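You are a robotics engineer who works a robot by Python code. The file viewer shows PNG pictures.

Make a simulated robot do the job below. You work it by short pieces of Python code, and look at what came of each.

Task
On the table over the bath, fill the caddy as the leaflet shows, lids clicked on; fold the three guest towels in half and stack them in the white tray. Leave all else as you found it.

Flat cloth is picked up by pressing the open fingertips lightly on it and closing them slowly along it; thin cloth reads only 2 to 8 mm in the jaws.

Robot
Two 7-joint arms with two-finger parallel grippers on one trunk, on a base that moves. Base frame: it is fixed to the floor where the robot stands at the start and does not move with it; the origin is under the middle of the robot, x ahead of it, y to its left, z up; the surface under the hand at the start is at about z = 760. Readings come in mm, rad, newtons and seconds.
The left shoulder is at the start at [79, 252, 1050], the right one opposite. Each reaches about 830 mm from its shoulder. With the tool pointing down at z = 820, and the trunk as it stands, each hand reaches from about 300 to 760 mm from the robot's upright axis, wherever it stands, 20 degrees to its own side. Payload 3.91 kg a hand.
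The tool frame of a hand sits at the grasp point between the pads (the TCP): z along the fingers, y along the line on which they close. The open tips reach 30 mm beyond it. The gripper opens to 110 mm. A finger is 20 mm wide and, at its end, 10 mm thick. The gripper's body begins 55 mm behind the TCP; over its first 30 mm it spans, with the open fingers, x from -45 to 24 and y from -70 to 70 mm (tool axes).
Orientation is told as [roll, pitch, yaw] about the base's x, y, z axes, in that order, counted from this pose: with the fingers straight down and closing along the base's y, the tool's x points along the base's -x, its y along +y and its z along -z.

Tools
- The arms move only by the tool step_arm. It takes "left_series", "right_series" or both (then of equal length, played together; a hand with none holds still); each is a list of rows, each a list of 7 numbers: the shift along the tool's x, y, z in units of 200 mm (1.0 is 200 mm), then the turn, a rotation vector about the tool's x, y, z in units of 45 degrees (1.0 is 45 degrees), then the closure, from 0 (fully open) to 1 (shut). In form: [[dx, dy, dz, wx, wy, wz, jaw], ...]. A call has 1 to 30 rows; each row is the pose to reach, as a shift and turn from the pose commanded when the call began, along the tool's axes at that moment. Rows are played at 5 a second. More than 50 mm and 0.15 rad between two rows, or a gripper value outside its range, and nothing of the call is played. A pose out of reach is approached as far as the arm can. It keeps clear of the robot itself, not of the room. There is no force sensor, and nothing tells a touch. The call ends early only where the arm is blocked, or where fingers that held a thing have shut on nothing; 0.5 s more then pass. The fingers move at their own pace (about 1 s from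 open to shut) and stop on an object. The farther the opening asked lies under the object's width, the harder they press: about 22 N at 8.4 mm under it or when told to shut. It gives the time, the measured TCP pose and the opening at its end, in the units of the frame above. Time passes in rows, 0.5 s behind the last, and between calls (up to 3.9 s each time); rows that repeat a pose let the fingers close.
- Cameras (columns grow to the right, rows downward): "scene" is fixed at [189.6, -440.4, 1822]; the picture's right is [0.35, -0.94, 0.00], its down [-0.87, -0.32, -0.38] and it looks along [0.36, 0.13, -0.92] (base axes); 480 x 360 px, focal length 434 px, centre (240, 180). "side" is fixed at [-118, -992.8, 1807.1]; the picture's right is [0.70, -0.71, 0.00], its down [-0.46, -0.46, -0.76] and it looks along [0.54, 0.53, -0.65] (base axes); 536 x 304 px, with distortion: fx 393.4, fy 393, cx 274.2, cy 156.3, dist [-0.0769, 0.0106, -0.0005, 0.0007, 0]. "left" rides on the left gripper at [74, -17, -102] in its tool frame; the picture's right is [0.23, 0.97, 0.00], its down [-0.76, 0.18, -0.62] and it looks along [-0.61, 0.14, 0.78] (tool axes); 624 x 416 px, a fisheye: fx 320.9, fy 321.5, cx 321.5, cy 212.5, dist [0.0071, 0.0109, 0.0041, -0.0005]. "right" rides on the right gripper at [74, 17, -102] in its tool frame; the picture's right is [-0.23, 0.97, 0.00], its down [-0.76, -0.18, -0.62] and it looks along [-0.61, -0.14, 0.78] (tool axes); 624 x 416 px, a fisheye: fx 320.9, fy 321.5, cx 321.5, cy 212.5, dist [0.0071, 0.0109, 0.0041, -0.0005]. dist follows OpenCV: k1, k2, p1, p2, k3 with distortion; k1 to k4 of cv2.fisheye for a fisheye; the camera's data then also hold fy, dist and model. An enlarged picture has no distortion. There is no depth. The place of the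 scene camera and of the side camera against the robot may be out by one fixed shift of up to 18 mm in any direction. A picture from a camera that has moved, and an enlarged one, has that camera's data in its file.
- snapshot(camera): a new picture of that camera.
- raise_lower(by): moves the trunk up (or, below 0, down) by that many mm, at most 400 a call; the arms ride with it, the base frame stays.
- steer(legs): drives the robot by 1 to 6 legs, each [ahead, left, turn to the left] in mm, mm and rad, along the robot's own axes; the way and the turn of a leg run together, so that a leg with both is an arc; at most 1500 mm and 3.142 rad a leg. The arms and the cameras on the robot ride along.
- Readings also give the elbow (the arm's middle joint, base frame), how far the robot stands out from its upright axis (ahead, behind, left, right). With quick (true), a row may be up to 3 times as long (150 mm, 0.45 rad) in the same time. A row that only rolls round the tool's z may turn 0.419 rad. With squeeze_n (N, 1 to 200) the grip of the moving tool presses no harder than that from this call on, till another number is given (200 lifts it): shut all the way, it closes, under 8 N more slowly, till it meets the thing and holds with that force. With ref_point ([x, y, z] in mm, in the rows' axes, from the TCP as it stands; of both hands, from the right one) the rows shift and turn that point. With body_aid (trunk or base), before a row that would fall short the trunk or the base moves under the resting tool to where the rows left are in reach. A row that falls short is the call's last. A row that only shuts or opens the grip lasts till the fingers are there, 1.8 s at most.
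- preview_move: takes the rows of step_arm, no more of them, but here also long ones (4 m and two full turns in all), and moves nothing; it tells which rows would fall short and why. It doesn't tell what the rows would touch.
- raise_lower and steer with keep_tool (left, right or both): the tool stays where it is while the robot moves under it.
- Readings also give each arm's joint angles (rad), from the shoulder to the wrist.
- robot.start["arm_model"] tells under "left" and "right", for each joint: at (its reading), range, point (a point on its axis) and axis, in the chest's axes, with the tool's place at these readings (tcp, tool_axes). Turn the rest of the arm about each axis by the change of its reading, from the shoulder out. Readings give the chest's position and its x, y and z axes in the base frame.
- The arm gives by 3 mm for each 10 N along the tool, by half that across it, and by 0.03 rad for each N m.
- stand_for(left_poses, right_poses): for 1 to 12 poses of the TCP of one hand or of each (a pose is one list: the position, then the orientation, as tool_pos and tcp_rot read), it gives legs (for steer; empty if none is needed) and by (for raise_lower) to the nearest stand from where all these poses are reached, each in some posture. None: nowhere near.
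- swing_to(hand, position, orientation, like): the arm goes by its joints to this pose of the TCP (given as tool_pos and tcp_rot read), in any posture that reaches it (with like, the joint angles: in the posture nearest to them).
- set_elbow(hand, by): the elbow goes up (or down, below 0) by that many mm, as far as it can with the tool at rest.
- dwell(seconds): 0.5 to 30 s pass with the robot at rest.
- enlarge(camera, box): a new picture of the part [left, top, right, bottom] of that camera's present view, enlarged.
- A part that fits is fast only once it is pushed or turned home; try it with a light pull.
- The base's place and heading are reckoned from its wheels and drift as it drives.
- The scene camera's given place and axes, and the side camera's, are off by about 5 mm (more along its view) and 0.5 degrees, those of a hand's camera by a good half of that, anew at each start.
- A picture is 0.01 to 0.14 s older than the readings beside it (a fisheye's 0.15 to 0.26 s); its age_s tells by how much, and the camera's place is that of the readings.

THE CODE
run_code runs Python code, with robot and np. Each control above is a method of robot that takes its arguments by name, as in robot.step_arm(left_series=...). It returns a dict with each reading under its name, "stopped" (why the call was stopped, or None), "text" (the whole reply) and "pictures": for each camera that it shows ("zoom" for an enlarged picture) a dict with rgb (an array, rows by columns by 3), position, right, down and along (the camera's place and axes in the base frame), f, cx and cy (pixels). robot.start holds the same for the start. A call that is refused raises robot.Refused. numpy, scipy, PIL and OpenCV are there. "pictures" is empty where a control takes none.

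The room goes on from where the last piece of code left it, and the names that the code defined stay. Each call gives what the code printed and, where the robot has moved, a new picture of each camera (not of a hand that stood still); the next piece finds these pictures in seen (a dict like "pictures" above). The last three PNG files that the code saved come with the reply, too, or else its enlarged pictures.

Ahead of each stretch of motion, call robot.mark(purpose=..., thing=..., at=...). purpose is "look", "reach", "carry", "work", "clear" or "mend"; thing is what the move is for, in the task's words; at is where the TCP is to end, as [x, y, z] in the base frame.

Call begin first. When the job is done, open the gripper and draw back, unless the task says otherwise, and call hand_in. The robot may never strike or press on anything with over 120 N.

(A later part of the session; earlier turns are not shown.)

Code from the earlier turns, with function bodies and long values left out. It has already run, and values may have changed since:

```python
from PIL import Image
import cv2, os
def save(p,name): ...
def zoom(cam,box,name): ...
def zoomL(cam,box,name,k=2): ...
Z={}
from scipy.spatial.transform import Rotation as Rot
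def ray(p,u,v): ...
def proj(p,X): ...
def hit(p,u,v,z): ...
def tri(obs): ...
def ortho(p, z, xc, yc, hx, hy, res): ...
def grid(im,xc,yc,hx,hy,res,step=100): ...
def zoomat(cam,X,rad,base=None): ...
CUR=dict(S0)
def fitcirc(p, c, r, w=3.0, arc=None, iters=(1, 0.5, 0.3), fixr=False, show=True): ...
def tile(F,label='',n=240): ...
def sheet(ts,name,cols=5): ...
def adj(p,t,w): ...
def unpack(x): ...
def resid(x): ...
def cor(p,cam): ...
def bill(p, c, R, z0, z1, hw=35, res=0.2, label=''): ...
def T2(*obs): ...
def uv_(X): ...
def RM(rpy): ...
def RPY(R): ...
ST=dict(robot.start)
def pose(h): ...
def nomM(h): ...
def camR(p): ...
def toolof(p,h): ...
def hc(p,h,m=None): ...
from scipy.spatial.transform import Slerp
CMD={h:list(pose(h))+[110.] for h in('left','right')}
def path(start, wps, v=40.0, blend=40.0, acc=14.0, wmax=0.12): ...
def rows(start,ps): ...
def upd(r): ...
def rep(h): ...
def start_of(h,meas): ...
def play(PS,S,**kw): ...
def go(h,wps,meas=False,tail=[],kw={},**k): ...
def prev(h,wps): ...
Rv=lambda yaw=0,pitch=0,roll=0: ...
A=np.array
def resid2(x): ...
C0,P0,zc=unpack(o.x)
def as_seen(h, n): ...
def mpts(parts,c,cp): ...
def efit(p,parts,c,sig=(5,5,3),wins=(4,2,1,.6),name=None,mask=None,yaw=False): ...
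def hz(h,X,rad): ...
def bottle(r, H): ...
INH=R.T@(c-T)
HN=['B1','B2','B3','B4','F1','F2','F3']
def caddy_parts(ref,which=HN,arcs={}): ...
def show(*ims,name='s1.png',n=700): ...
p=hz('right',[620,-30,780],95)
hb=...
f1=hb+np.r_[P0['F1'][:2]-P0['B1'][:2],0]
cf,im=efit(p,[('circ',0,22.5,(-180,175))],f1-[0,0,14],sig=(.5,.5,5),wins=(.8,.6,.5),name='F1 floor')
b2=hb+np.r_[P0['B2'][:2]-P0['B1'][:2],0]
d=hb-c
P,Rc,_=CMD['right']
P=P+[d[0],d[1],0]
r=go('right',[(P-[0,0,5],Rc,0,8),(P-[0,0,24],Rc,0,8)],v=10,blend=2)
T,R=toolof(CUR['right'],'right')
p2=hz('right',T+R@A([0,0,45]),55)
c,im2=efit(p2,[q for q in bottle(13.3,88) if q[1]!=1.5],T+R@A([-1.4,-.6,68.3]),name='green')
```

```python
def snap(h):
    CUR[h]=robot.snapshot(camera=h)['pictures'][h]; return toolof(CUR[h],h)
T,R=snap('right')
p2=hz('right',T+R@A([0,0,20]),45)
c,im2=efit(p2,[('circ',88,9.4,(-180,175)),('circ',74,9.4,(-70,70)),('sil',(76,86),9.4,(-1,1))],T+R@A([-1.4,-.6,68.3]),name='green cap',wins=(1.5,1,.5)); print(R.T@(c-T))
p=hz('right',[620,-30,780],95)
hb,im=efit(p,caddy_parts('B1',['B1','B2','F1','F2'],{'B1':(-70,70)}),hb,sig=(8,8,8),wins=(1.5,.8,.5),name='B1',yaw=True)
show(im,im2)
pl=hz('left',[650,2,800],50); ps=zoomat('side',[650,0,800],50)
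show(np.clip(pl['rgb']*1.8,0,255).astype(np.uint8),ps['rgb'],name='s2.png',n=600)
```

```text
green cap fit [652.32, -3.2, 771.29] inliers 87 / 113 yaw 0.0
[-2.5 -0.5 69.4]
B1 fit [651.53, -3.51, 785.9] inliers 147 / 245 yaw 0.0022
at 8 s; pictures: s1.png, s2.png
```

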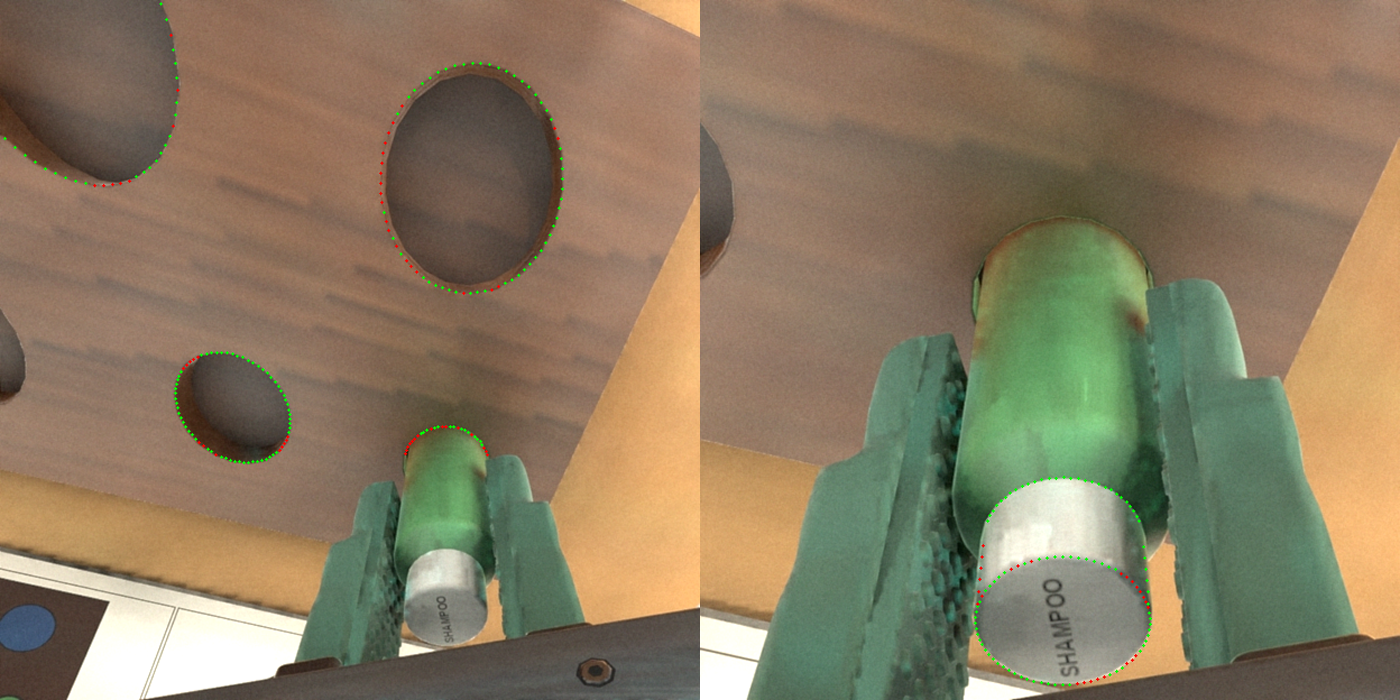

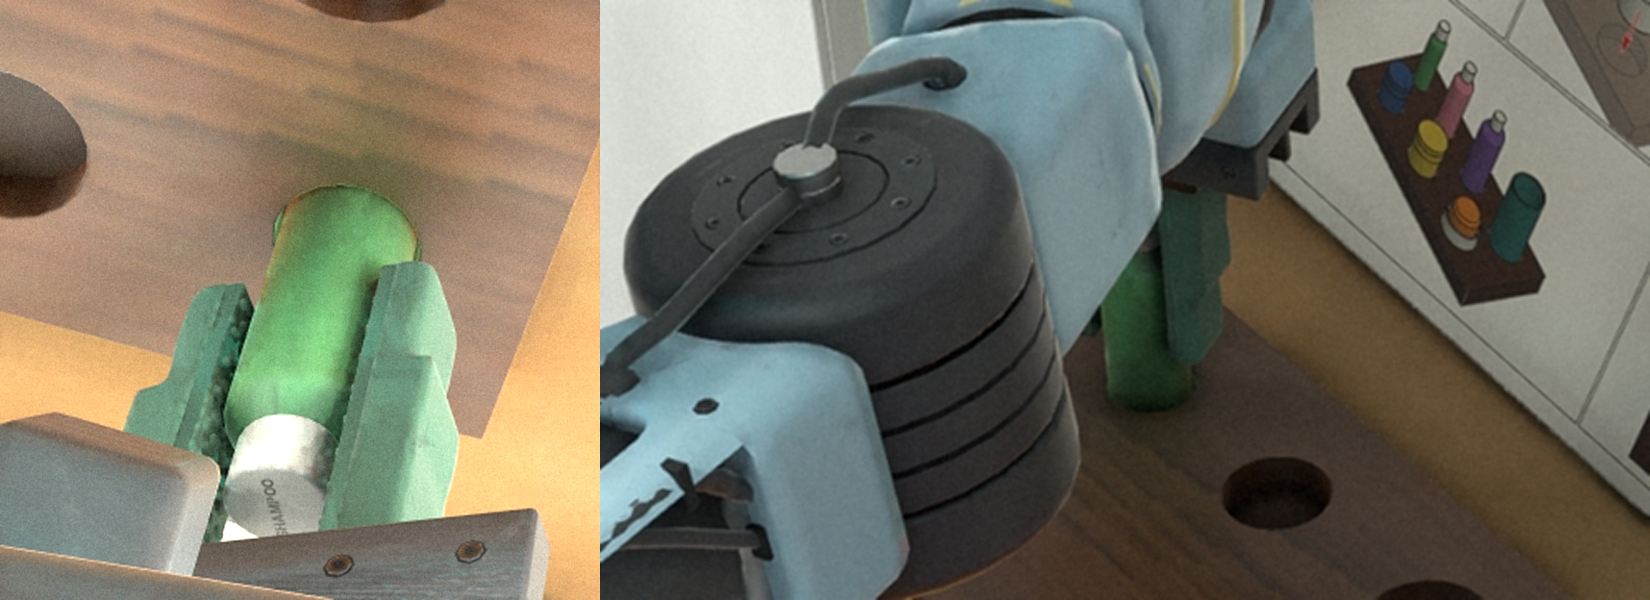

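```python
import glob
fs=sorted(glob.glob('*right*.png')+glob.glob('/workdir/runs/start0/*right*.png')); print(sorted(set(os.path.basename(f) for f in fs)))
print(Image.open(fs[-1]).info)
print(r['text']); print(r.keys(), r['pictures'].keys())
print({k:v for k,v in seen['right'].items() if k!='rgb'} if 'right' in seen else seen.keys())
```

```text
[]
Traceback (most recent call last):
  File "code26", line 4, in <module>
    print(Image.open(fs[-1]).info)
                     ~~^^^^
IndexError: list index out of range
at 8 s; pictures: none, as the robot has not moved
```

```python
print(os.getcwd(),os.listdir('.')[:40])
print(r['text']); print(r['pictures'].keys())
print({k:v for k,v in seen['right'].items() if k!='rgb'} if 'right' in seen else seen.keys())
print({k:v for k,v in CUR['right'].items() if k!='rgb'})
print(robot.snapshot(camera='right')['text'])
```

```text
/workdir/runs/start0 ['now.json', '.link', '.new', '.mark', 'o0.png', '.shown', 's2.png', 'z3.png', 'z1.png', 's1.png', 'o1.png', 'printed.txt', 'pics', 'z2.png']
t: 7.6
left_tool_pos: [431.7, 38.7, 1040.0]
left_tcp_rot: [0.003, 0.002, -0.002]
left_gripper_width: 110.1
left_joint angles: [2.538, 0.346, -1.477, 1.775, -1.159, 1.712, -1.669]
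left_elbow: [377.0, 337.1, 1176.2]
right_tool_pos: [650.2, -3.5, 840.8]
right_tcp_rot: [-0.002, -0.003, 0.399]
right_gripper_width: 25.9
right_joint angles: [2.166, -0.087, -1.724, 0.682, 1.702, -1.485, 0.363]
right_elbow: [408.1, -194.0, 1052.1]
right joints allow a turn about the tool's z of: [2.618, -3.316]
trunk travel left (down, up): [-312.0, 202.0]
robot x, y, heading: [-1.8, -1.7, -0.001]
stands out: [700.0, 310.0, 390.0, 310.0]
chest position: [61.2, 0.1, 1060.9]
chest axes: [[0.8394, 0.0, -0.5435], [0.0, 1.0, 0.0], [0.5435, 0.0, 0.8394]]
dict_keys([])
{'position': array([574.5, -16.9, 942.4]), 'right': array([-0.2,  1. ,  0. ]), 'down': array([0.8, 0.1, 0.6]), 'along': array([ 0.6,  0.1, -0.8]), 'f': 320.9, 'cx': 321.5, 'cy': 212.5, 'fy': 321.5, 'dist': array([ 0.,  0.,  0., -0.]), 'model': 'fisheye', 'age_s': 0.254}
{'position': array([574.5, -16.9, 942.4]), 'right': array([-0.2,  1. ,  0. ]), 'down': array([0.8, 0.1, 0.6]), 'along': array([ 0.6,  0.1, -0.8]), 'f': 320.9, 'cx': 321.5, 'cy': 212.5, 'fy': 321.5, 'dist': array([ 0.,  0.,  0., -0.]), 'model': 'fisheye', 'age_s': 0.254}
taken
at 8 s; pictures: none, as the robot has not moved
```

```python
fs=sorted(os.listdir('pics')); rs=[f for f in fs if 'right' in f]; print(rs)
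import json
def load(f):
    im=Image.open('pics/'+f); inf=im.info; 
    return im,inf
for f in rs[-8:]: print(f,load(f)[1])
```

```text
['000_right.json', '000_right.png', '001_right.json', '001_right.png', '087_right.json', '087_right.png', '096_right.json', '096_right.png', '102_right.json', '102_right.png', '126_right.json', '126_right.png', '133_right.json', '133_right.png', '138_right.json', '138_right.png', '140_right.json', '140_right.png', '142_right.json', '142_right.png', '144_right.json', '144_right.png', '146_right.json', '146_right.png', '148_right.json', '148_right.png', '150_right.json', '150_right.png', '152_right.json', '152_right.png', '154_right.json', '154_right.png', '156_right.json', '156_right.png', '157_right.json', '157_right.png', '158_right.json', '158_right.png', '160_right.json', '160_right.png', '165_right.json', '165_right.png']
Traceback (most recent call last):
  File "code28", line 7, in <module>
    for f in rs[-8:]: print(f,load(f)[1])
                              ~~~~^^^
  File "code28", line 5, in load
    im=Image.open('pics/'+f); inf=im.info;
PIL.UnidentifiedImageError: cannot identify image file 'pics/157_right.json'
at 8 s; pictures: none, as the robot has not moved
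```

```python
def load(n):
    d=json.load(open(f'pics/{n}.json')); d={k:(np.array(v) if isinstance(v,list) else v) for k,v in d.items()}
    d['rgb']=np.array(Image.open(f'pics/{n}.png').convert('RGB')); return d
print(open('pics/160_right.json').read())
for n in (142,144,146,148,150,152,154,156,157,158,160,165):
    d=load(f'{n}_right')
    if d['position'][0]<500: continue
    print(n,d['position'],d['age_s'],end=' ')
    efit(hc(d,'right'),caddy_parts('B1',['B2','B3','F1']),A([651.5,-3.5,784]),sig=(8,8,8),wins=(3,1.5,.8),name='B1',yaw=True)
```

```text
{"position": [574.5, -16.9, 942.4], "right": [-0.1689, 0.9856, 0.0007], "down": [0.7681, 0.1313, 0.6266], "along": [0.6176, 0.1064, -0.7793], "f": 320.9, "cx": 321.5, "cy": 212.5, "fy": 321.5, "dist": [0.0071, 0.0109, 0.0041, -0.0005], "model": "fisheye", "age_s": 0.254}
148 [573.3 -15.8 961.6] 0.239 B1 fit [650.86, -3.4, 782.56] inliers 133 / 216 yaw 0.0069
150 [573.3 -15.8 961.6] 0.239 B1 fit [650.71, -3.4, 782.55] inliers 113 / 216 yaw 0.0079
152 [573.3 -15.8 961.6] 0.239 B1 fit [650.54, -3.33, 782.68] inliers 117 / 216 yaw 0.0091
154 [574.5 -16.9 942.4] 0.254 B1 fit [650.78, -3.38, 786.86] inliers 134 / 216 yaw 0.0065
156 [574.5 -16.9 942.4] 0.254 B1 fit [650.78, -3.35, 786.83] inliers 132 / 216 yaw 0.007
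157 [574.5 -16.9 942.4] 0.254 B1 fit [650.77, -3.38, 786.81] inliers 127 / 216 yaw 0.0069
158 [574.5 -16.9 942.4] 0.254 B1 fit [650.88, -3.43, 786.74] inliers 131 / 216 yaw 0.0062
160 [574.5 -16.9 942.4] 0.254 B1 fit [650.77, -3.4, 786.81] inliers 129 / 216 yaw 0.0069
165 [574.5 -16.9 942.4] 0.254 B1 fit [650.89, -3.45, 786.75] inliers 127 / 216 yaw 0.006
at 8 s; pictures: none, as the robot has not moved
```

```python
import inspect
def path(start,wps,v=40.,blend=40.,acc=14.,wmax=.12,soft=True):
    P=[np.array(start[0],float)]+[np.array(w[0],float) for w in wps]; Rs=[start[1]]+[w[1] for w in wps]; Ws=[start[2]]+[w[2] for w in wps]
    sp=[w[3] if len(w)>3 else v for w in wps]; n=len(wps)
    L=[np.linalg.norm(P[i+1]-P[i]) for i in range(n)]
    lin=lambda t:(lambda i:P[i]+(P[i+1]-P[i])*(t-i))(min(int(t),n-1))
    ts=np.linspace(0,n,300*n+1); X=np.array([lin(t) for t in ts])
    for k in range(1,n):
        b=min(blend,L[k-1]*.5,L[k]*.5)
        if b<.5: continue
        t0=k-b/L[k-1]; t1=k+b/L[k]; A_=lin(t0);B=lin(t1)
        for j,t in enumerate(ts):
            if t0<t<t1:
                s=.5*(t-t0)/(k-t0) if t<k else .5+.5*(t-k)/(t1-k)
                X[j]=(1-s)**2*A_+2*s*(1-s)*P[k]+s*s*B
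    sl=Slerp(np.arange(n+1),Rot.from_matrix(Rs)); RR=sl(ts)
    dr=(RR[1:]*RR[:-1].inv()).magnitude(); dx=np.linalg.norm(np.diff(X,axis=0),axis=1)
    ds=np.maximum(np.maximum(dx,dr*v/wmax),1e-4); left=np.r_[np.cumsum(ds[::-1])[::-1],0]
    vm=np.array([sp[min(int(t-1e-9),n-1)] for t in ts],float); vm[0]=2.
    vm=np.minimum(vm,1.5*left+.5) if soft else np.r_[vm[:-1],2.]
    for j in range(1,len(vm)): vm[j]=min(vm[j],np.sqrt(vm[j-1]**2+2*acc*ds[j-1]))
    for j in range(len(vm)-2,-1,-1): vm[j]=min(vm[j],np.sqrt(vm[j+1]**2+2*acc*ds[j]))
    tt=np.r_[0,np.cumsum(ds/((vm[1:]+vm[:-1])/2))]; N=max(1,int(np.ceil(tt[-1])))
    tq=np.interp(np.arange(1,N+1)*tt[-1]/N,tt,ts)
    return [(np.array([np.interp(t,ts,X[:,k]) for k in range(3)]),sl(min(t,n)).as_matrix(),float(np.interp(t,np.arange(n+1),Ws))) for t in tq]
def release(h,w,up,Rn=None):
    P,Rc,_=CMD[h]; s=tuple(CMD[h])
    return play({h:[(P,Rc,w)]},{h:s})
robot.mark(purpose='clear',thing='green bottle',at=[650,-3,905])
r=release('right',48,0)
robot.mark(purpose='reach',thing='purple bottle',at=[413,-99,840])
P,Rc,_=CMD['right']
r=go('right',[(A([P[0],P[1],925]),Rc,48),(A([413,-99.5,925.]),Rv(.2),64),(A([413,-99.5,899.]),Rv(.2),64,20)],v=42,blend=25)
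p=hz('right',[413,-99.5,810],62)
c,im=efit(p,bottle(19.3,99),[413,-99.5,762],name='purple'); show(im)
```

```text
right [650.5  -3.7 836.3] [-0.002, -0.003, 0.399] w 48.0 elbow [ 407.8 -193.9 1049.9] q [2.16, -0.09, -1.73, 0.69, 1.7, -1.48, 0.36]
right [ 412.5 -100.3  899.6] [-0.003, -0.002, 0.202] w 63.8 elbow [ 369.1 -404.2 1115.9] q [2.38, 0.56, -1.7, 2.11, 1.74, -1.47, 1.32]
purple fit [416.15, -100.67, 757.61] inliers 77 / 172 yaw 0.0
at 12 s; pictures: scene, right, side, s1.png
```

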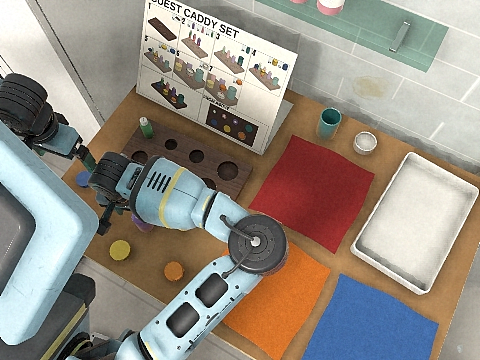

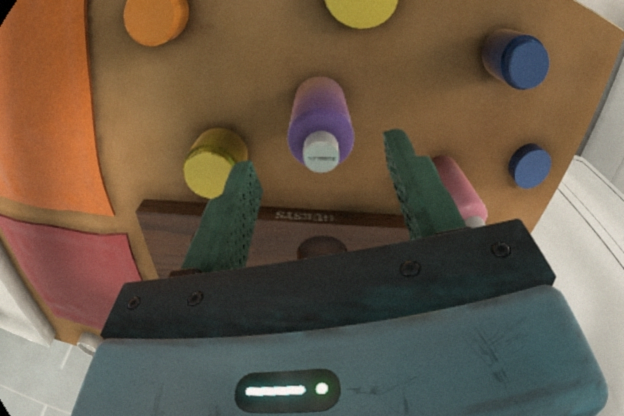

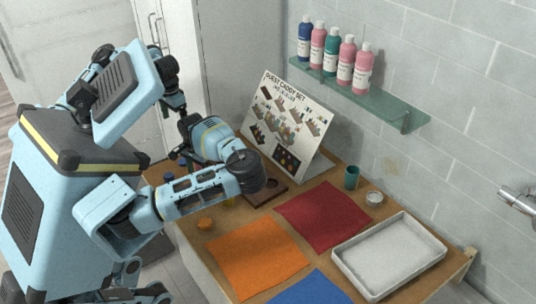

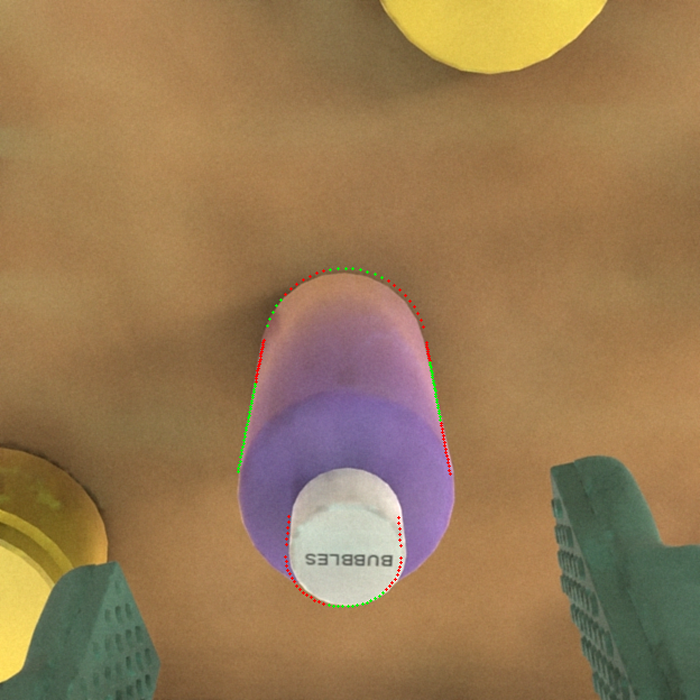

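```python
r=go('right',[(A([415,-100.4,840.]),Rv(.2),60)],v=25,tail=[0],soft=False)
T,R=snap('right')
p=hz('right',[415,-100,810],62)
c,im0=efit(p,bottle(19.0,99),[415,-100.4,761],name='purple',wins=(2,1,.6)); INH=R.T@(c-T); print(INH)
assert 35<ST['right_gripper_width']<41
robot.mark(purpose='carry',thing='purple bottle into the caddy',at=[634,-151,850])
B3=A([651.5,-3.5,785])+np.r_[P0['B3'][:2]-P0['B1'][:2],0]
Q=B3-Rv(.2)@A([INH[0],INH[1],0]); 
r=go('right',[(A([415,-100.4,900.]),Rv(.2),0),(A([Q[0],Q[1],900.]),Rv(.2),0),(A([Q[0],Q[1],872.]),Rv(.2),0,20)],v=42,blend=28)
T,R=snap('right')
p=hz('right',[600,-150,785],110)
hb,im=efit(p,caddy_parts('B3',['B2','B3','B4','F2','F3'],{'B3':(-60,60)}),B3,sig=(8,8,8),wins=(5,3,1.5,.8,.5),name='B3',yaw=True)
p2=hz('right',T+R@A([0,0,45]),60)
c,im2=efit(p2,bottle(19.0,99),T+R@INH,name='purple',wins=(1.5,1,.6)); print(R.T@(c-T))
show(im0,im,im2,n=600)
```

```text
right [415.  -99.9 840.1] [0.0, 0.0, 0.203] w 38.2 elbow [ 376.  -401.9 1080.9] q [2.27, 0.55, -1.77, 2.11, 1.59, -1.4, 1.34]
purple fit [416.27, -99.76, 760.19] inliers 66 / 172 yaw 0.0
[-1.9  0.  79.7]
right [ 632.5 -152.6  872.5] [0.0, 0.002, 0.203] w 38.2 elbow [ 396.9 -351.1 1079.9] q [2.25, 0.39, -1.73, 1.2, 1.71, -1.5, 0.59]
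B3 fit [633.13, -153.26, 782.43] inliers 177 / 313 yaw 0.0028
purple fit [632.75, -152.83, 798.16] inliers 111 / 172 yaw 0.0
[-0.9 -0.2 74. ]
at 16 s; pictures: scene, right, side, s1.png
```

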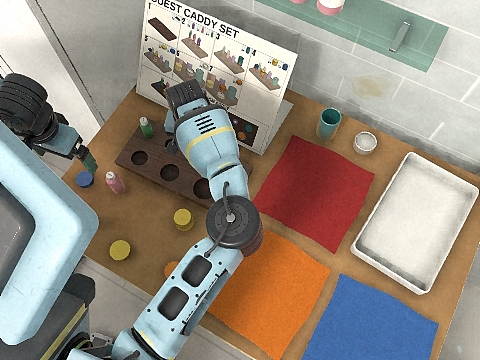

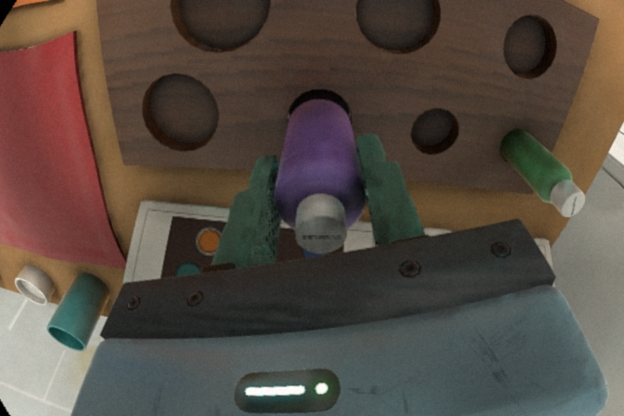

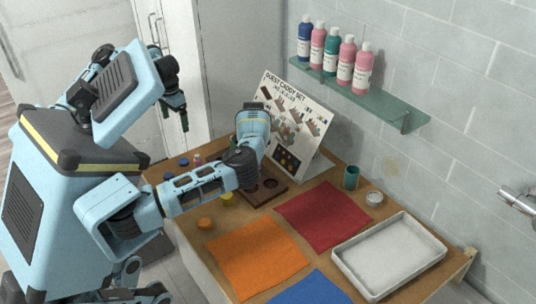

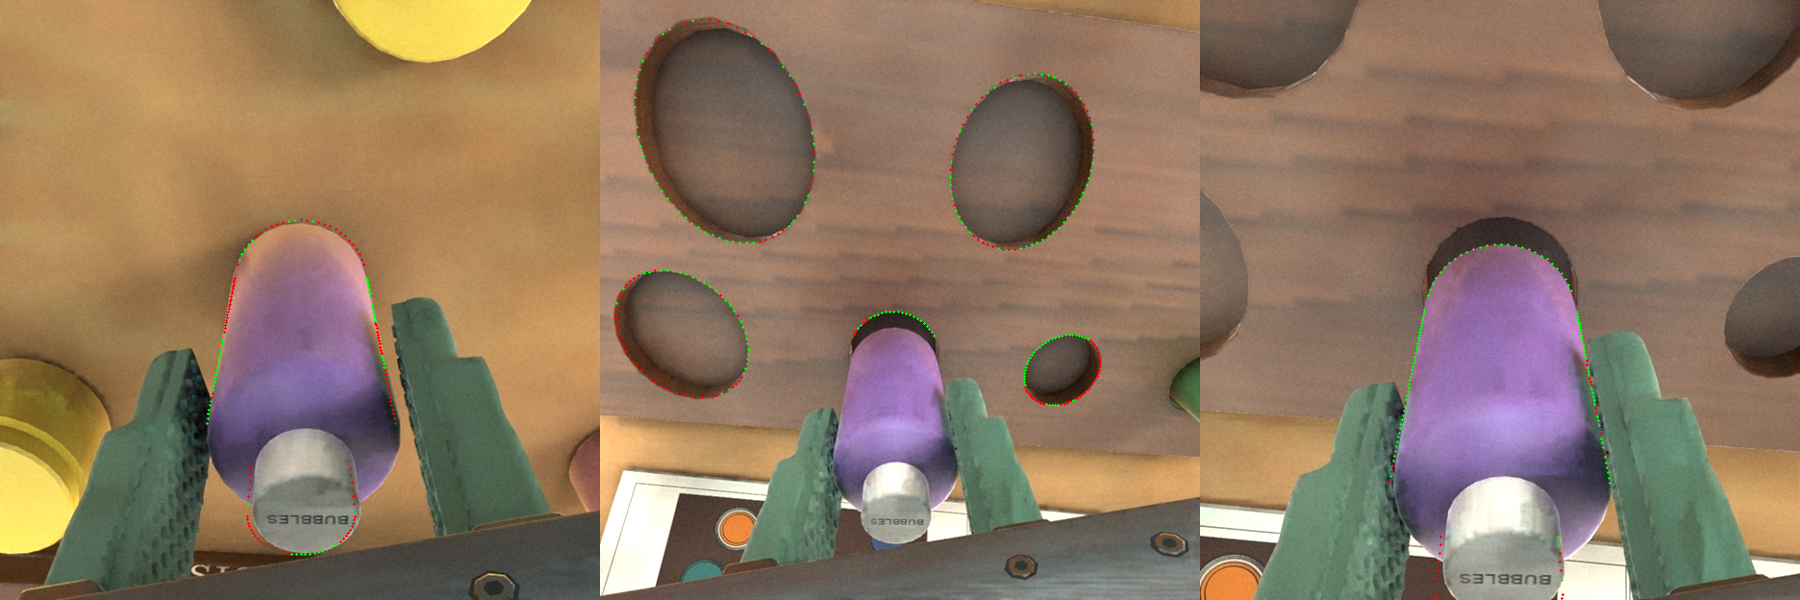

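```python
p2=hz('right',T+R@A([0,0,35]),70)
c,im2=efit(p2,bottle(19.3,99)+[('circ',85,9.4,(-70,70))],T+R@A([-2,-.2,78.5]),sig=(3,3,.15),name='purple',wins=(1.5,1,.6)); print(R.T@(c-T))
p=hz('right',hb,35)
hb2,im=efit(p,[('circ',0,20.5,(-75,75))],hb,sig=(3,3,.05),wins=(1,.6),name='B3')
show(im,im2); print(hb2-c)
```

```text
purple fit [634.5, -152.78, 792.29] inliers 109 / 201 yaw 0.0
[-2.7 -0.5 79.9]
B3 fit [633.0, -152.8, 782.43] inliers 31 / 31 yaw 0.0
[-1.5 -0.  -9.9]
at 16 s; pictures: s1.png
```

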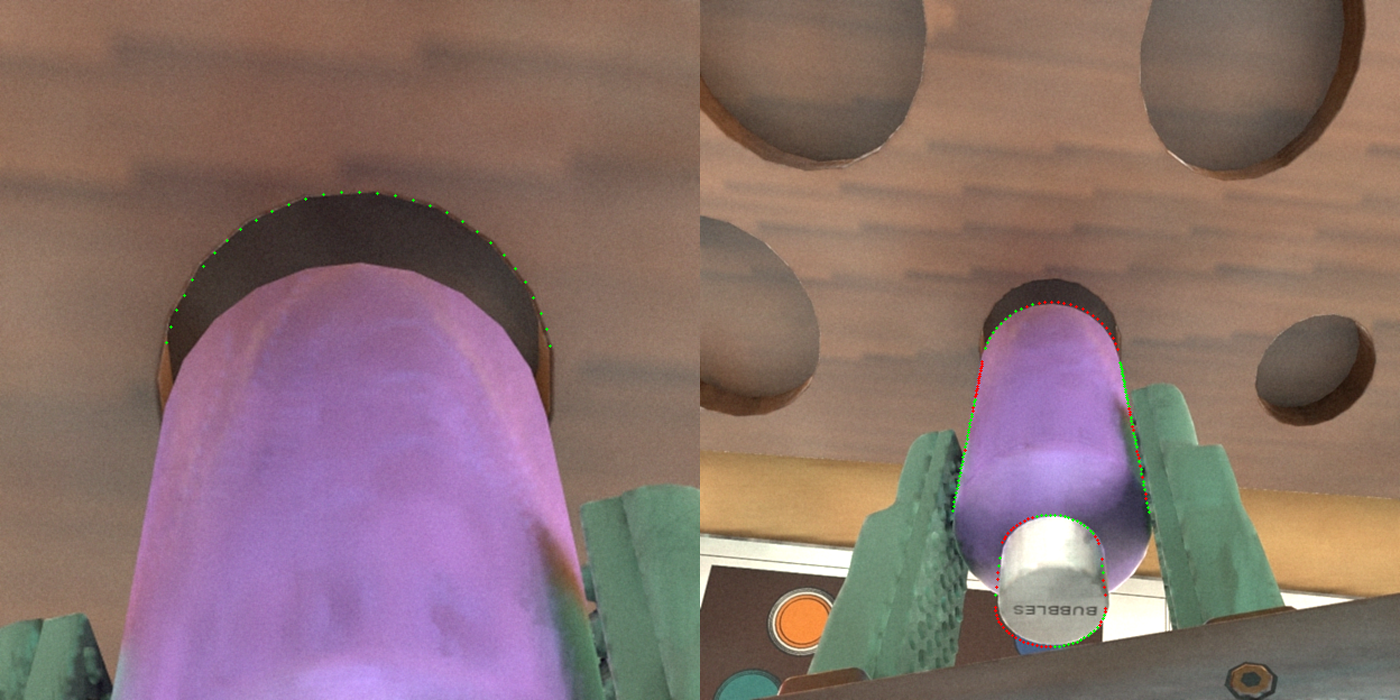

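```python
def insert(h,d,down,v=9):
    P,Rc,w=CMD[h]; P=P+[d[0],d[1],0]
    r=go(h,[(P-[0,0,min(5,down/3)],Rc,w,v),(P-[0,0,down],Rc,w,v)],v=v,blend=2,soft=False)
    print('short of aim',(np.array(ST[h+'_tool_pos'])-CMD[h][0]))
insert('right',[-1.3,-.1],25.5)
T,R=snap('right'); p=hz('right',T+R@A([0,0,35]),70); show(p['rgb'])
```

```text
right [ 631.4 -152.3  851.2] [-0.002, 0.002, 0.203] w 38.2 elbow [ 397.7 -351.  1067.9] q [2.22, 0.39, -1.73, 1.2, 1.68, -1.47, 0.6]
short of aim [0.5 0.2 4.7]
at 17 s; pictures: scene, right, side, s1.png
```

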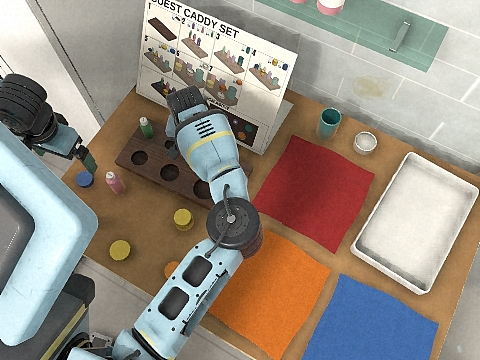

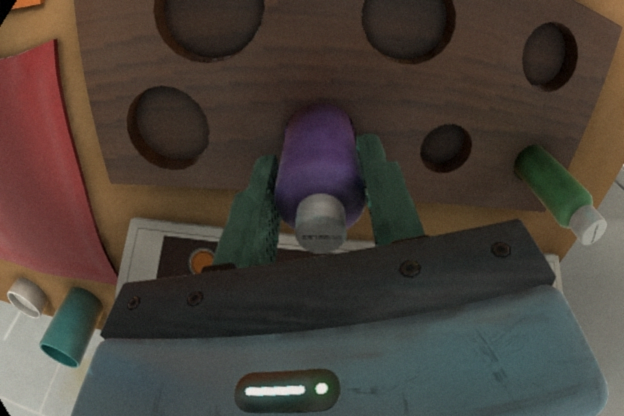

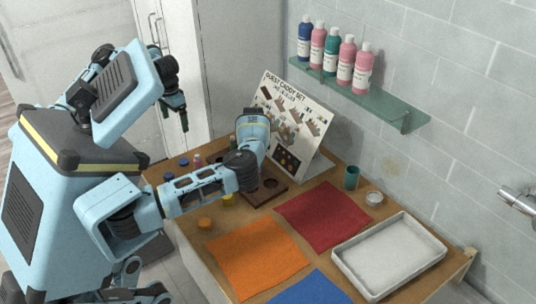

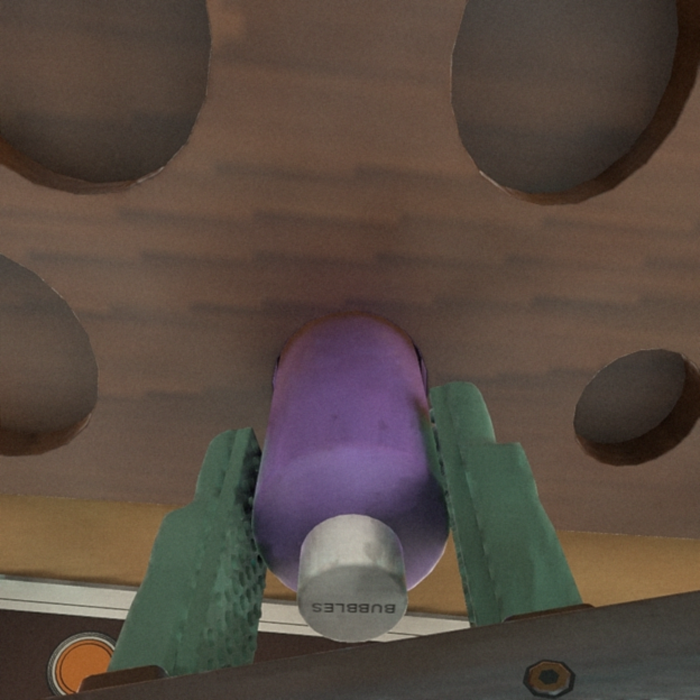

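```python
p=hz('right',[600,-150,785],110)
hb3,im=efit(p,caddy_parts('B3',['B2','B4','F2','F3']),hb+[0,0,2],sig=(8,8,8),wins=(3,1.5,.8,.5),name='B3',yaw=True)
print(T)
for n in('F2','F3','B4'):
    f1=hb3+np.r_[P0[n][:2]-P0['B3'][:2],0]
    cf,im2=efit(p,[('circ',0,P0[n][3],(110,250))],f1-[0,0,14],sig=(.1,.1,5),wins=(2,1,.5),name=n+' floor')
g=hb3+np.r_[P0['B1'][:2]-P0['B3'][:2],-14]
pg=hz('right',g+[0,0,50],60)
cg,im3=efit(pg,[('circ',88,9.4,(-180,175))],g,sig=(.3,.3,5),wins=(3,2,1,.5),name='green foot')
show(im,im2,im3,n=600)
```

```text
B3 fit [633.18, -153.0, 784.64] inliers 136 / 288 yaw 0.0029
[ 630.7 -152.7  851.1]
F2 floor fit [564.64, -104.67, 769.58] inliers 26 / 29 yaw 0.0
F3 floor fit [553.52, -208.98, 768.41] inliers 18 / 29 yaw 0.0
B4 floor fit [620.61, -247.17, 772.05] inliers 16 / 29 yaw 0.0
green foot fit [650.54, -1.42, 769.16] inliers 58 / 72 yaw 0.0
at 17 s; pictures: s1.png
```

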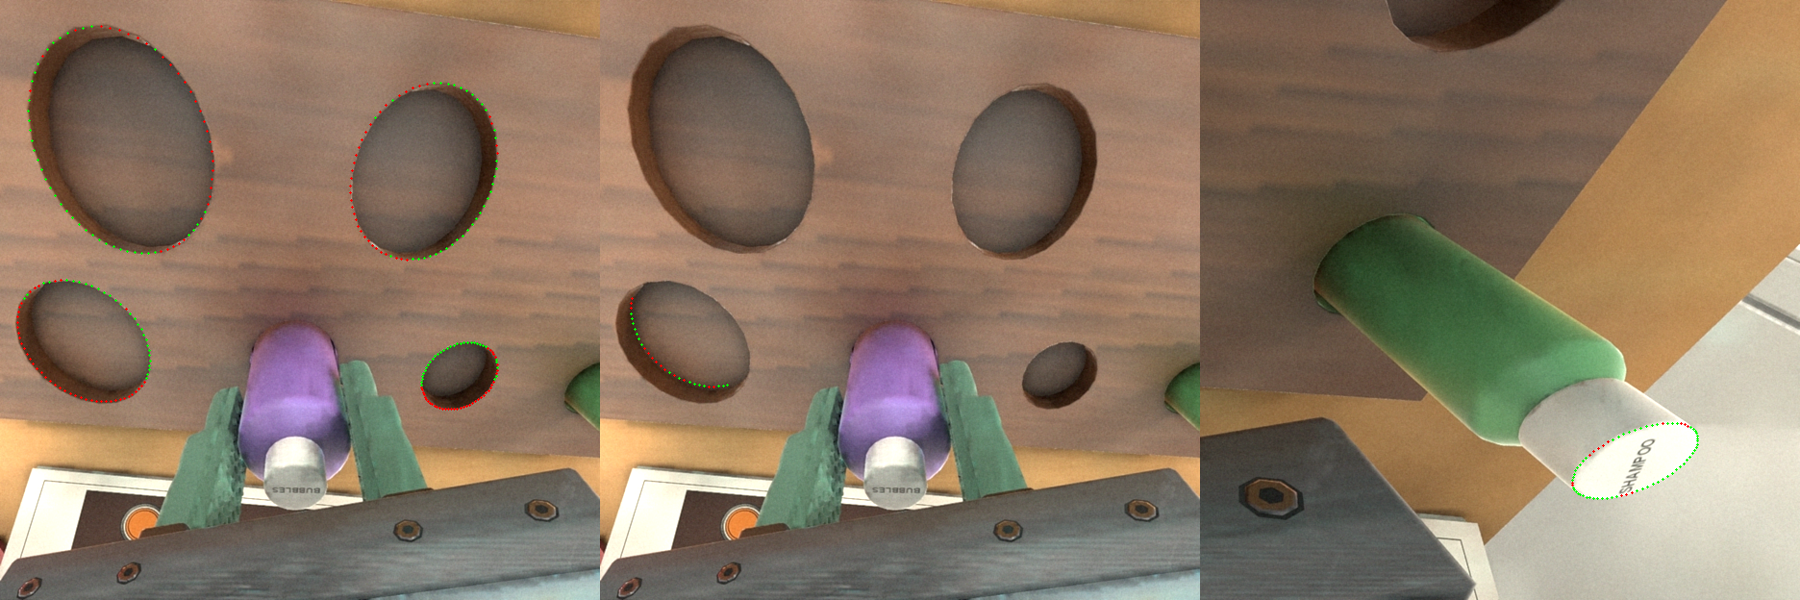

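```python
def go2(W,meas={},**k):
    S={h:start_of(h,meas.get(h,False)) for h in W}
    return play({h:path(S[h],W[h],**k) for h in W},S)
robot.mark(purpose='clear',thing='purple bottle',at=[520,-400,1000])
r=release('right',60,0)
robot.mark(purpose='reach',thing='pink bottle',at=[481,17,830])
P,Rc,_=CMD['right']
RL=Rv(-.2,-.3)
r=go2({'right':[(A([P[0],P[1],935]),Rc,62),(A([520,-400,1000.]),Rv(-.3,-.4),80)],
       'left':[(A([478,17,930.]),RL,60),(A([481,17,890.]),RL,58,20)]},meas={'left':True},v=40,blend=30)
p=hz('left',[481,17,805],62)
c,im=efit(p,bottle(16.3,94),[481,17,756],name='pink'); show(im)
```

```text
right [ 630.6 -152.5  846.8] [-0.002, 0.002, 0.203] w 60.2 elbow [ 396.8 -352.  1066. ] q [2.21, 0.39, -1.73, 1.21, 1.68, -1.47, 0.6]
right [ 519.  -400.2  999.9] [0.002, -0.405, -0.3] w 79.2 elbow [ 206. -556. 1104.] q [2.57, 1.24, -1.69, 1.95, 1.46, -1.56, 1.0]
left [481.1  16.9 889.8] [0.0, -0.297, -0.201] w 59.5 elbow [ 398.   333.  1105.9] q [2.33, 0.34, -1.7, 1.93, -1.73, 1.39, -1.72]
pink fit [483.6, 16.25, 752.79] inliers 18 / 166 yaw 0.0
at 21 s; pictures: scene, right, left, side, s1.png
```

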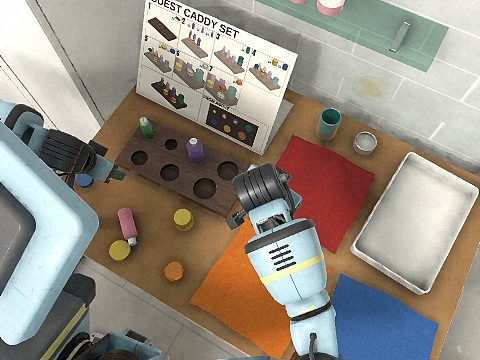

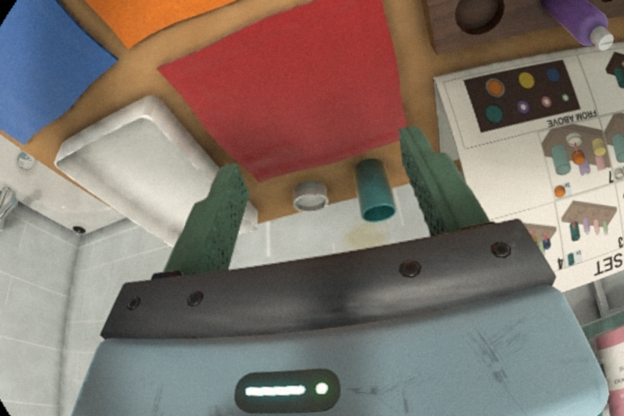

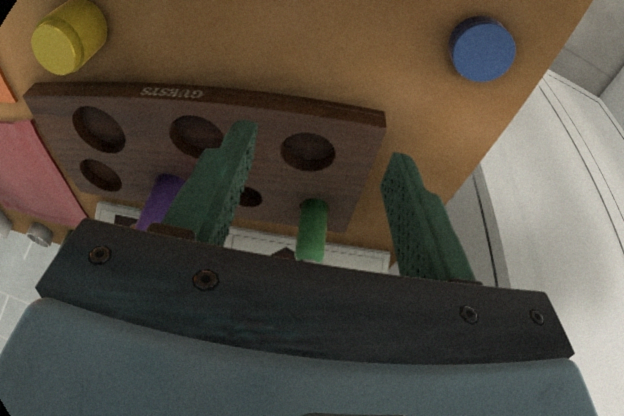

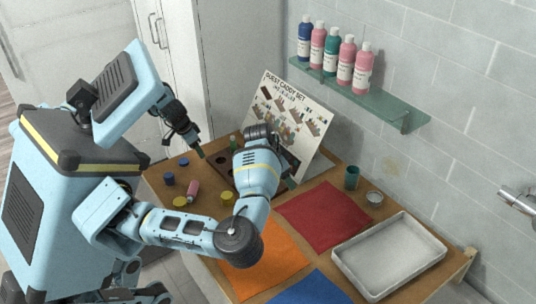

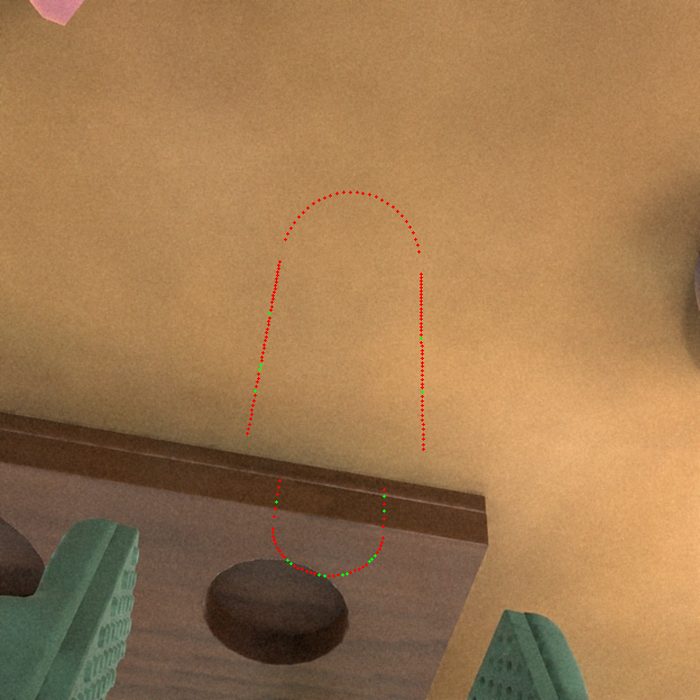

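```python
print(r['text'])
s=(A([431.7,38.7,1040.]),RM([0.003,0.002,-0.002]),110.)
for q in path(s,[(A([478,17,930.]),RL,60),(A([481,17,890.]),RL,58,20)],v=40,blend=30): print(q[0],RPY(q[1]).round(2).tolist(),round(q[2]))
print(open('now.json').read()[:600])
Z['s']=zoomL('scene',[75,150,215,290],'z1.png')
Z['t']=zoomL('side',[150,143,245,213],'z2.png')
Z['u']=zoomL('left',[100,0,400,60],'z3.png',1)
```

```text
t: 20.8
left_tool_pos: [481.1, 16.9, 889.8]
left_tcp_rot: [0.0, -0.297, -0.201]
left_gripper_width: 59.5
left_joint angles: [2.332, 0.335, -1.702, 1.93, -1.726, 1.393, -1.723]
left_elbow: [398.0, 333.0, 1105.9]
right_tool_pos: [519.0, -400.2, 999.9]
right_tcp_rot: [0.002, -0.405, -0.3]
right_gripper_width: 79.2
right_joint angles: [2.574, 1.236, -1.693, 1.95, 1.464, -1.564, 0.997]
right_elbow: [206.0, -556.0, 1104.0]
left joints allow a turn about the tool's z of: [1.222, -4.887]
right joints allow a turn about the tool's z of: [1.92, -4.014]
trunk travel left (down, up): [-312.0, 202.0]
robot x, y, heading: [-1.8, -1.7, -0.001]
stands out: [550.0, 310.0, 390.0, 630.0]
chest position: [62.1, -0.1, 1060.7]
chest axes: [[0.8389, 0.0, -0.5443], [0.0, 1.0, 0.0001], [0.5443, -0.0001, 0.8389]]
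[ 434.8   37.2 1032.6] [0.0, -0.02, -0.02] 107
[ 442.7   33.5 1013.8] [-0.0, -0.07, -0.05] 98
[455.4  27.6 983.7] [-0.01, -0.15, -0.1] 84
[469.1  21.2 951.2] [-0.0, -0.24, -0.16] 70
[476.7  17.8 928.3] [-0.0, -0.3, -0.2] 60
[479.5  17.  909.6] [-0.0, -0.3, -0.2] 59
[480.6  17.  895.4] [-0.0, -0.3, -0.2] 58
[480.9  17.  891.1] [-0.0, -0.3, -0.2] 58
[481.  17. 890.] [-0.0, -0.3, -0.2] 58
{"scene": "pics/199_scene", "right": "pics/199_right", "left": "pics/199_left", "side": "pics/199_side"}
at 21 s; pictures: z1.png, z2.png, z3.png
```

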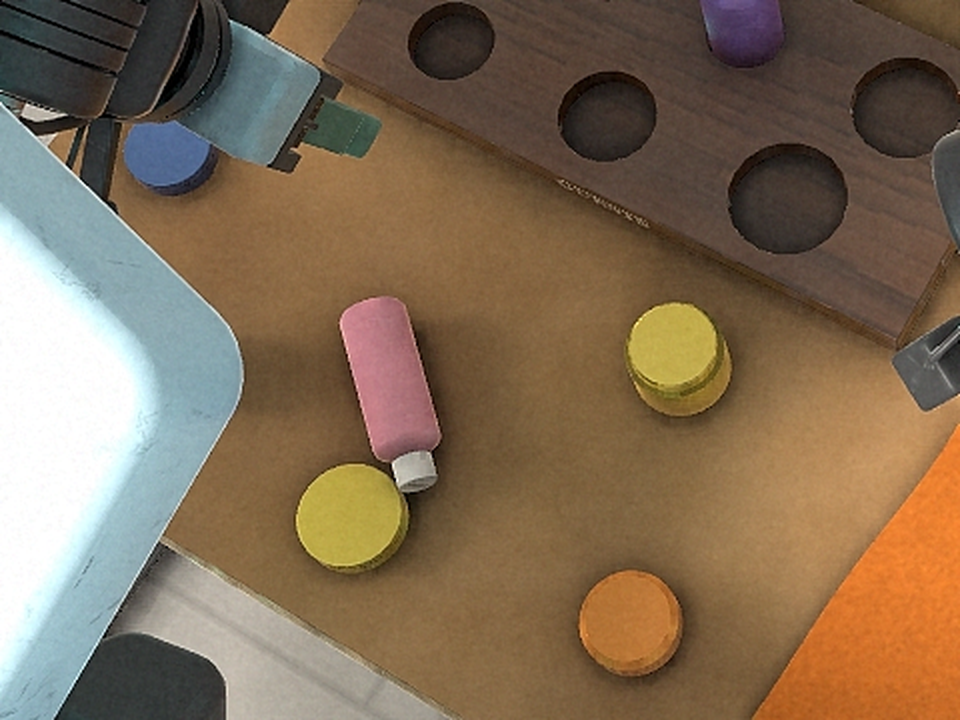

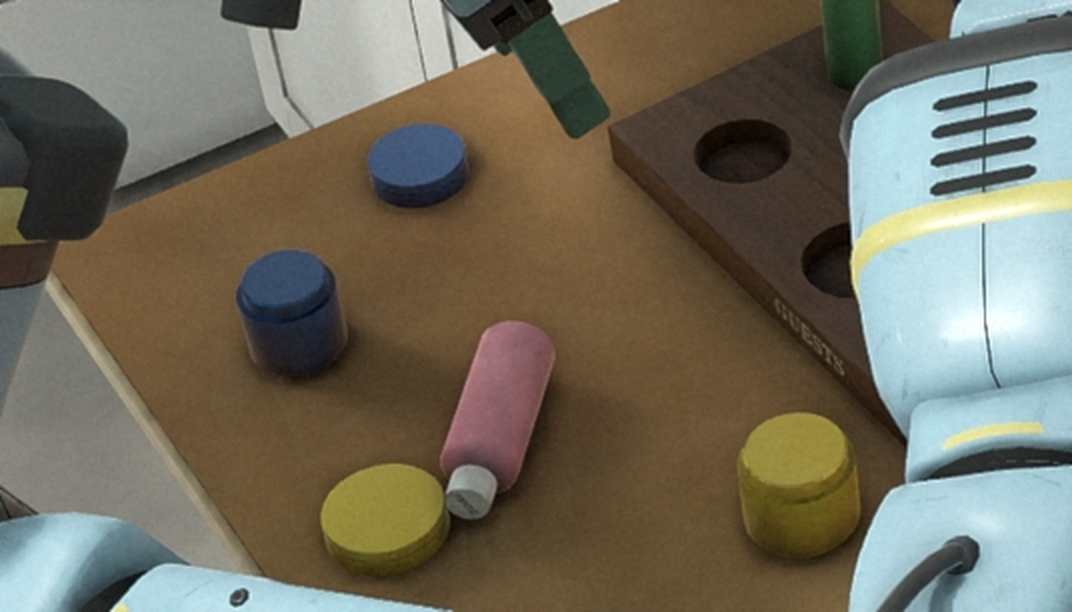

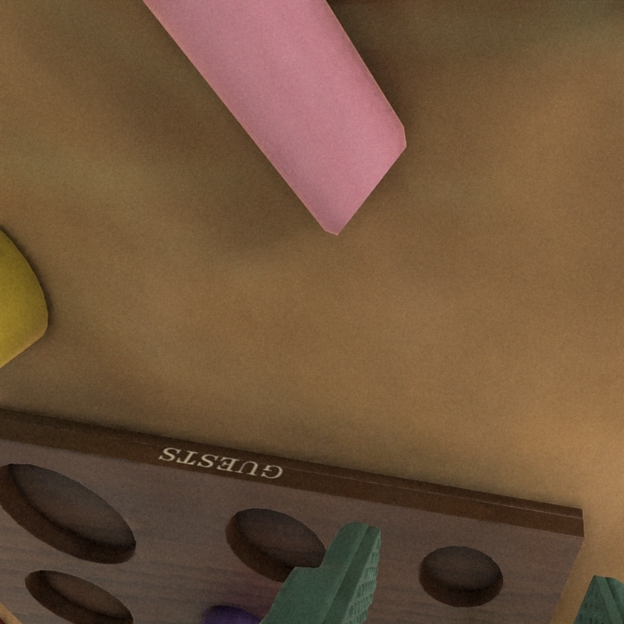

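```python
CUR['scene']=robot.snapshot(camera='scene')['pictures']['scene']
a=(390,-55,80,80,.25); ims=[]
for k,cam in(('s','scene'),('t','side')):
    ims.append(grid(ortho(cor(Z[k],cam),773.8,*a),*a,step=20))
pl=hc(Z['u'],'left'); ims.append(grid(np.clip(ortho(pl,771.3,*a)*1.5,0,255).astype(np.uint8),*a,step=20))
show(*ims,n=640)
```

```text
at 21 s; pictures: s1.png
```

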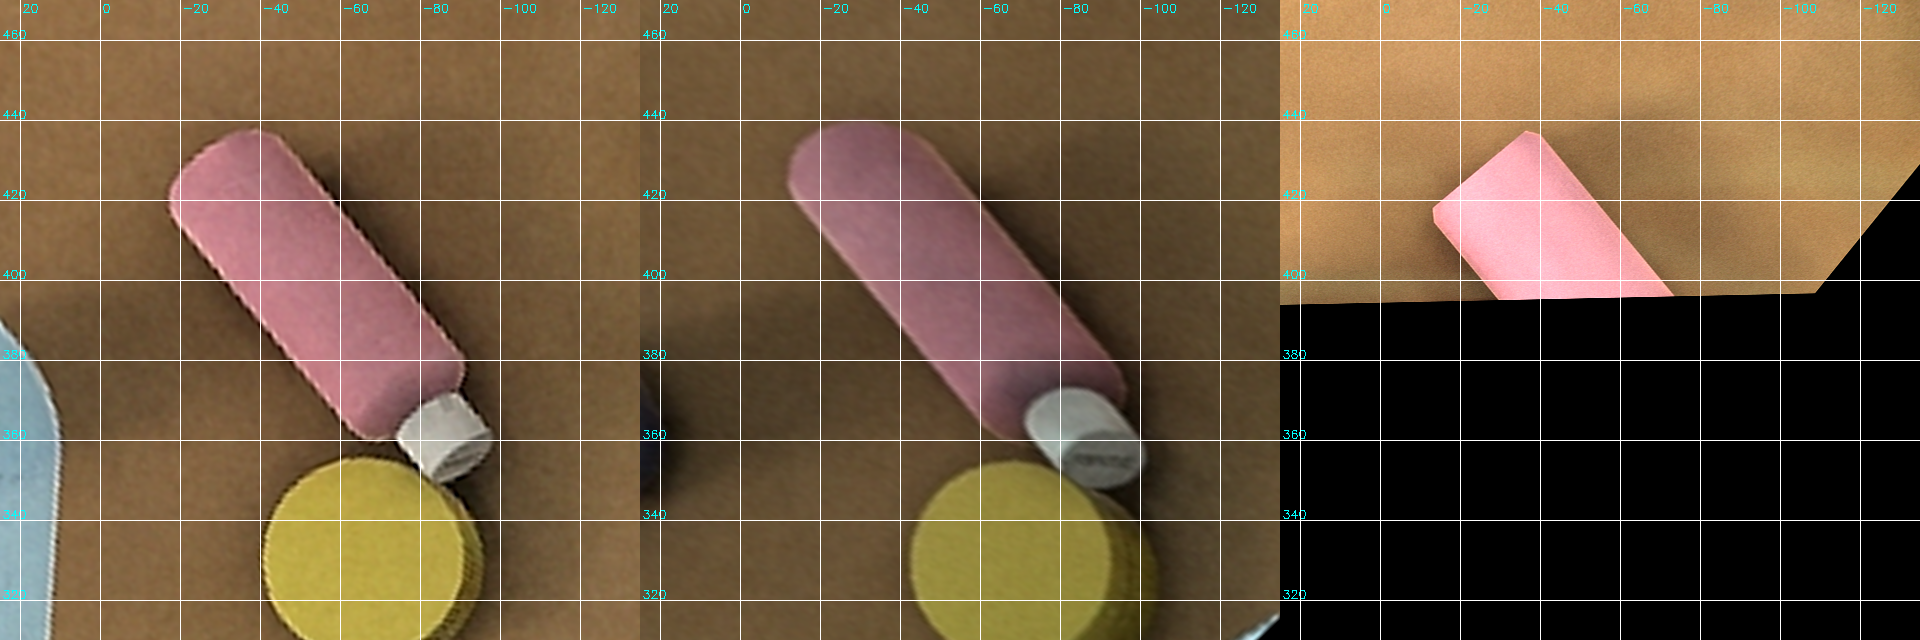

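```python
az=np.radians(40); f=A([np.cos(az),np.sin(az),0])
def spin(R,a): return R@Rot.from_rotvec([0,0,a]).as_matrix()
footL=A([427.5,-25,771.3])
for al in (45,55):
    pit=-np.radians(90-al)   # lying pitch
    Rg=Rv(az,pit); zt=Rg[:,2]; xt=Rg[:,0]
    low=30*zt+10*xt
    Tg=footL-50*f-A([low[0],low[1],0]); Tg[2]=757-low[2]
    for az2 in(-.15,.1):
        Rs_=spin(Rv(az2,-np.radians(al)),np.pi)
        inh=Rg.T@(footL-Tg); Th=A([641.7,-63.4,790])-Rs_@inh
        print(al,az2,Tg,Th,Rs_@(Rg.T@f))
        mid=lambda s:spin(Rv(az+(az2-az)*s,pit+(-np.radians(al)-pit)*s),-np.pi*s)
        prev('left',[(Tg+[0,0,70],Rg,60),(Tg,Rg,60),(Tg+[0,0,80],Rg,0)]+[((Tg+[0,0,110])*(1-s)+(Th+[0,0,60])*s,mid(s),0) for s in(.25,.5,.75,1)]+[(Th+[0,0,-20],Rs_,0)])
```

```text
45 -0.15 [378.4 -66.2 785.3] [627.9 -61.3 854.1] [ 0. -0. -1.]
left hand would fall short: row 1, 2, 3, 4, 7, 8 (row 1: the arm would meet the robot's body; short by 25.0 mm and 0.175 rad; another posture of the arm reaches the last pose; with body_aid the robot looks for a place from which the rows are in reach)
45 0.1 [378.4 -66.2 785.3] [627.8 -64.8 854.1] [ 0. -0. -1.]
left hand would fall short: row 1, 2, 3, 4, 7, 8 (row 1: the arm would meet the robot's body; short by 25.0 mm and 0.175 rad; another posture of the arm reaches the last pose; with body_aid the robot looks for a place from which the rows are in reach)
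55 -0.15 [382.3 -62.9 787.3] [625.9 -61.  849. ] [ 0. -0. -1.]
left hand would fall short: row 7, 8 (row 7: the arm would meet the robot's body; short by 18.0 mm and 1.71 rad; another posture of the arm reaches the last pose; with body_aid the robot looks for a place from which the rows are in reach)
55 0.1 [382.3 -62.9 787.3] [625.8 -65.  849. ] [-0. -0. -1.]
left hand would fall short: row 7, 8 (row 7: the arm would meet the robot's body; short by 18.0 mm and 1.693 rad; another posture of the arm reaches the last pose; with body_aid the robot looks for a place from which the rows are in reach)
at 21 s; pictures: scene, side
```

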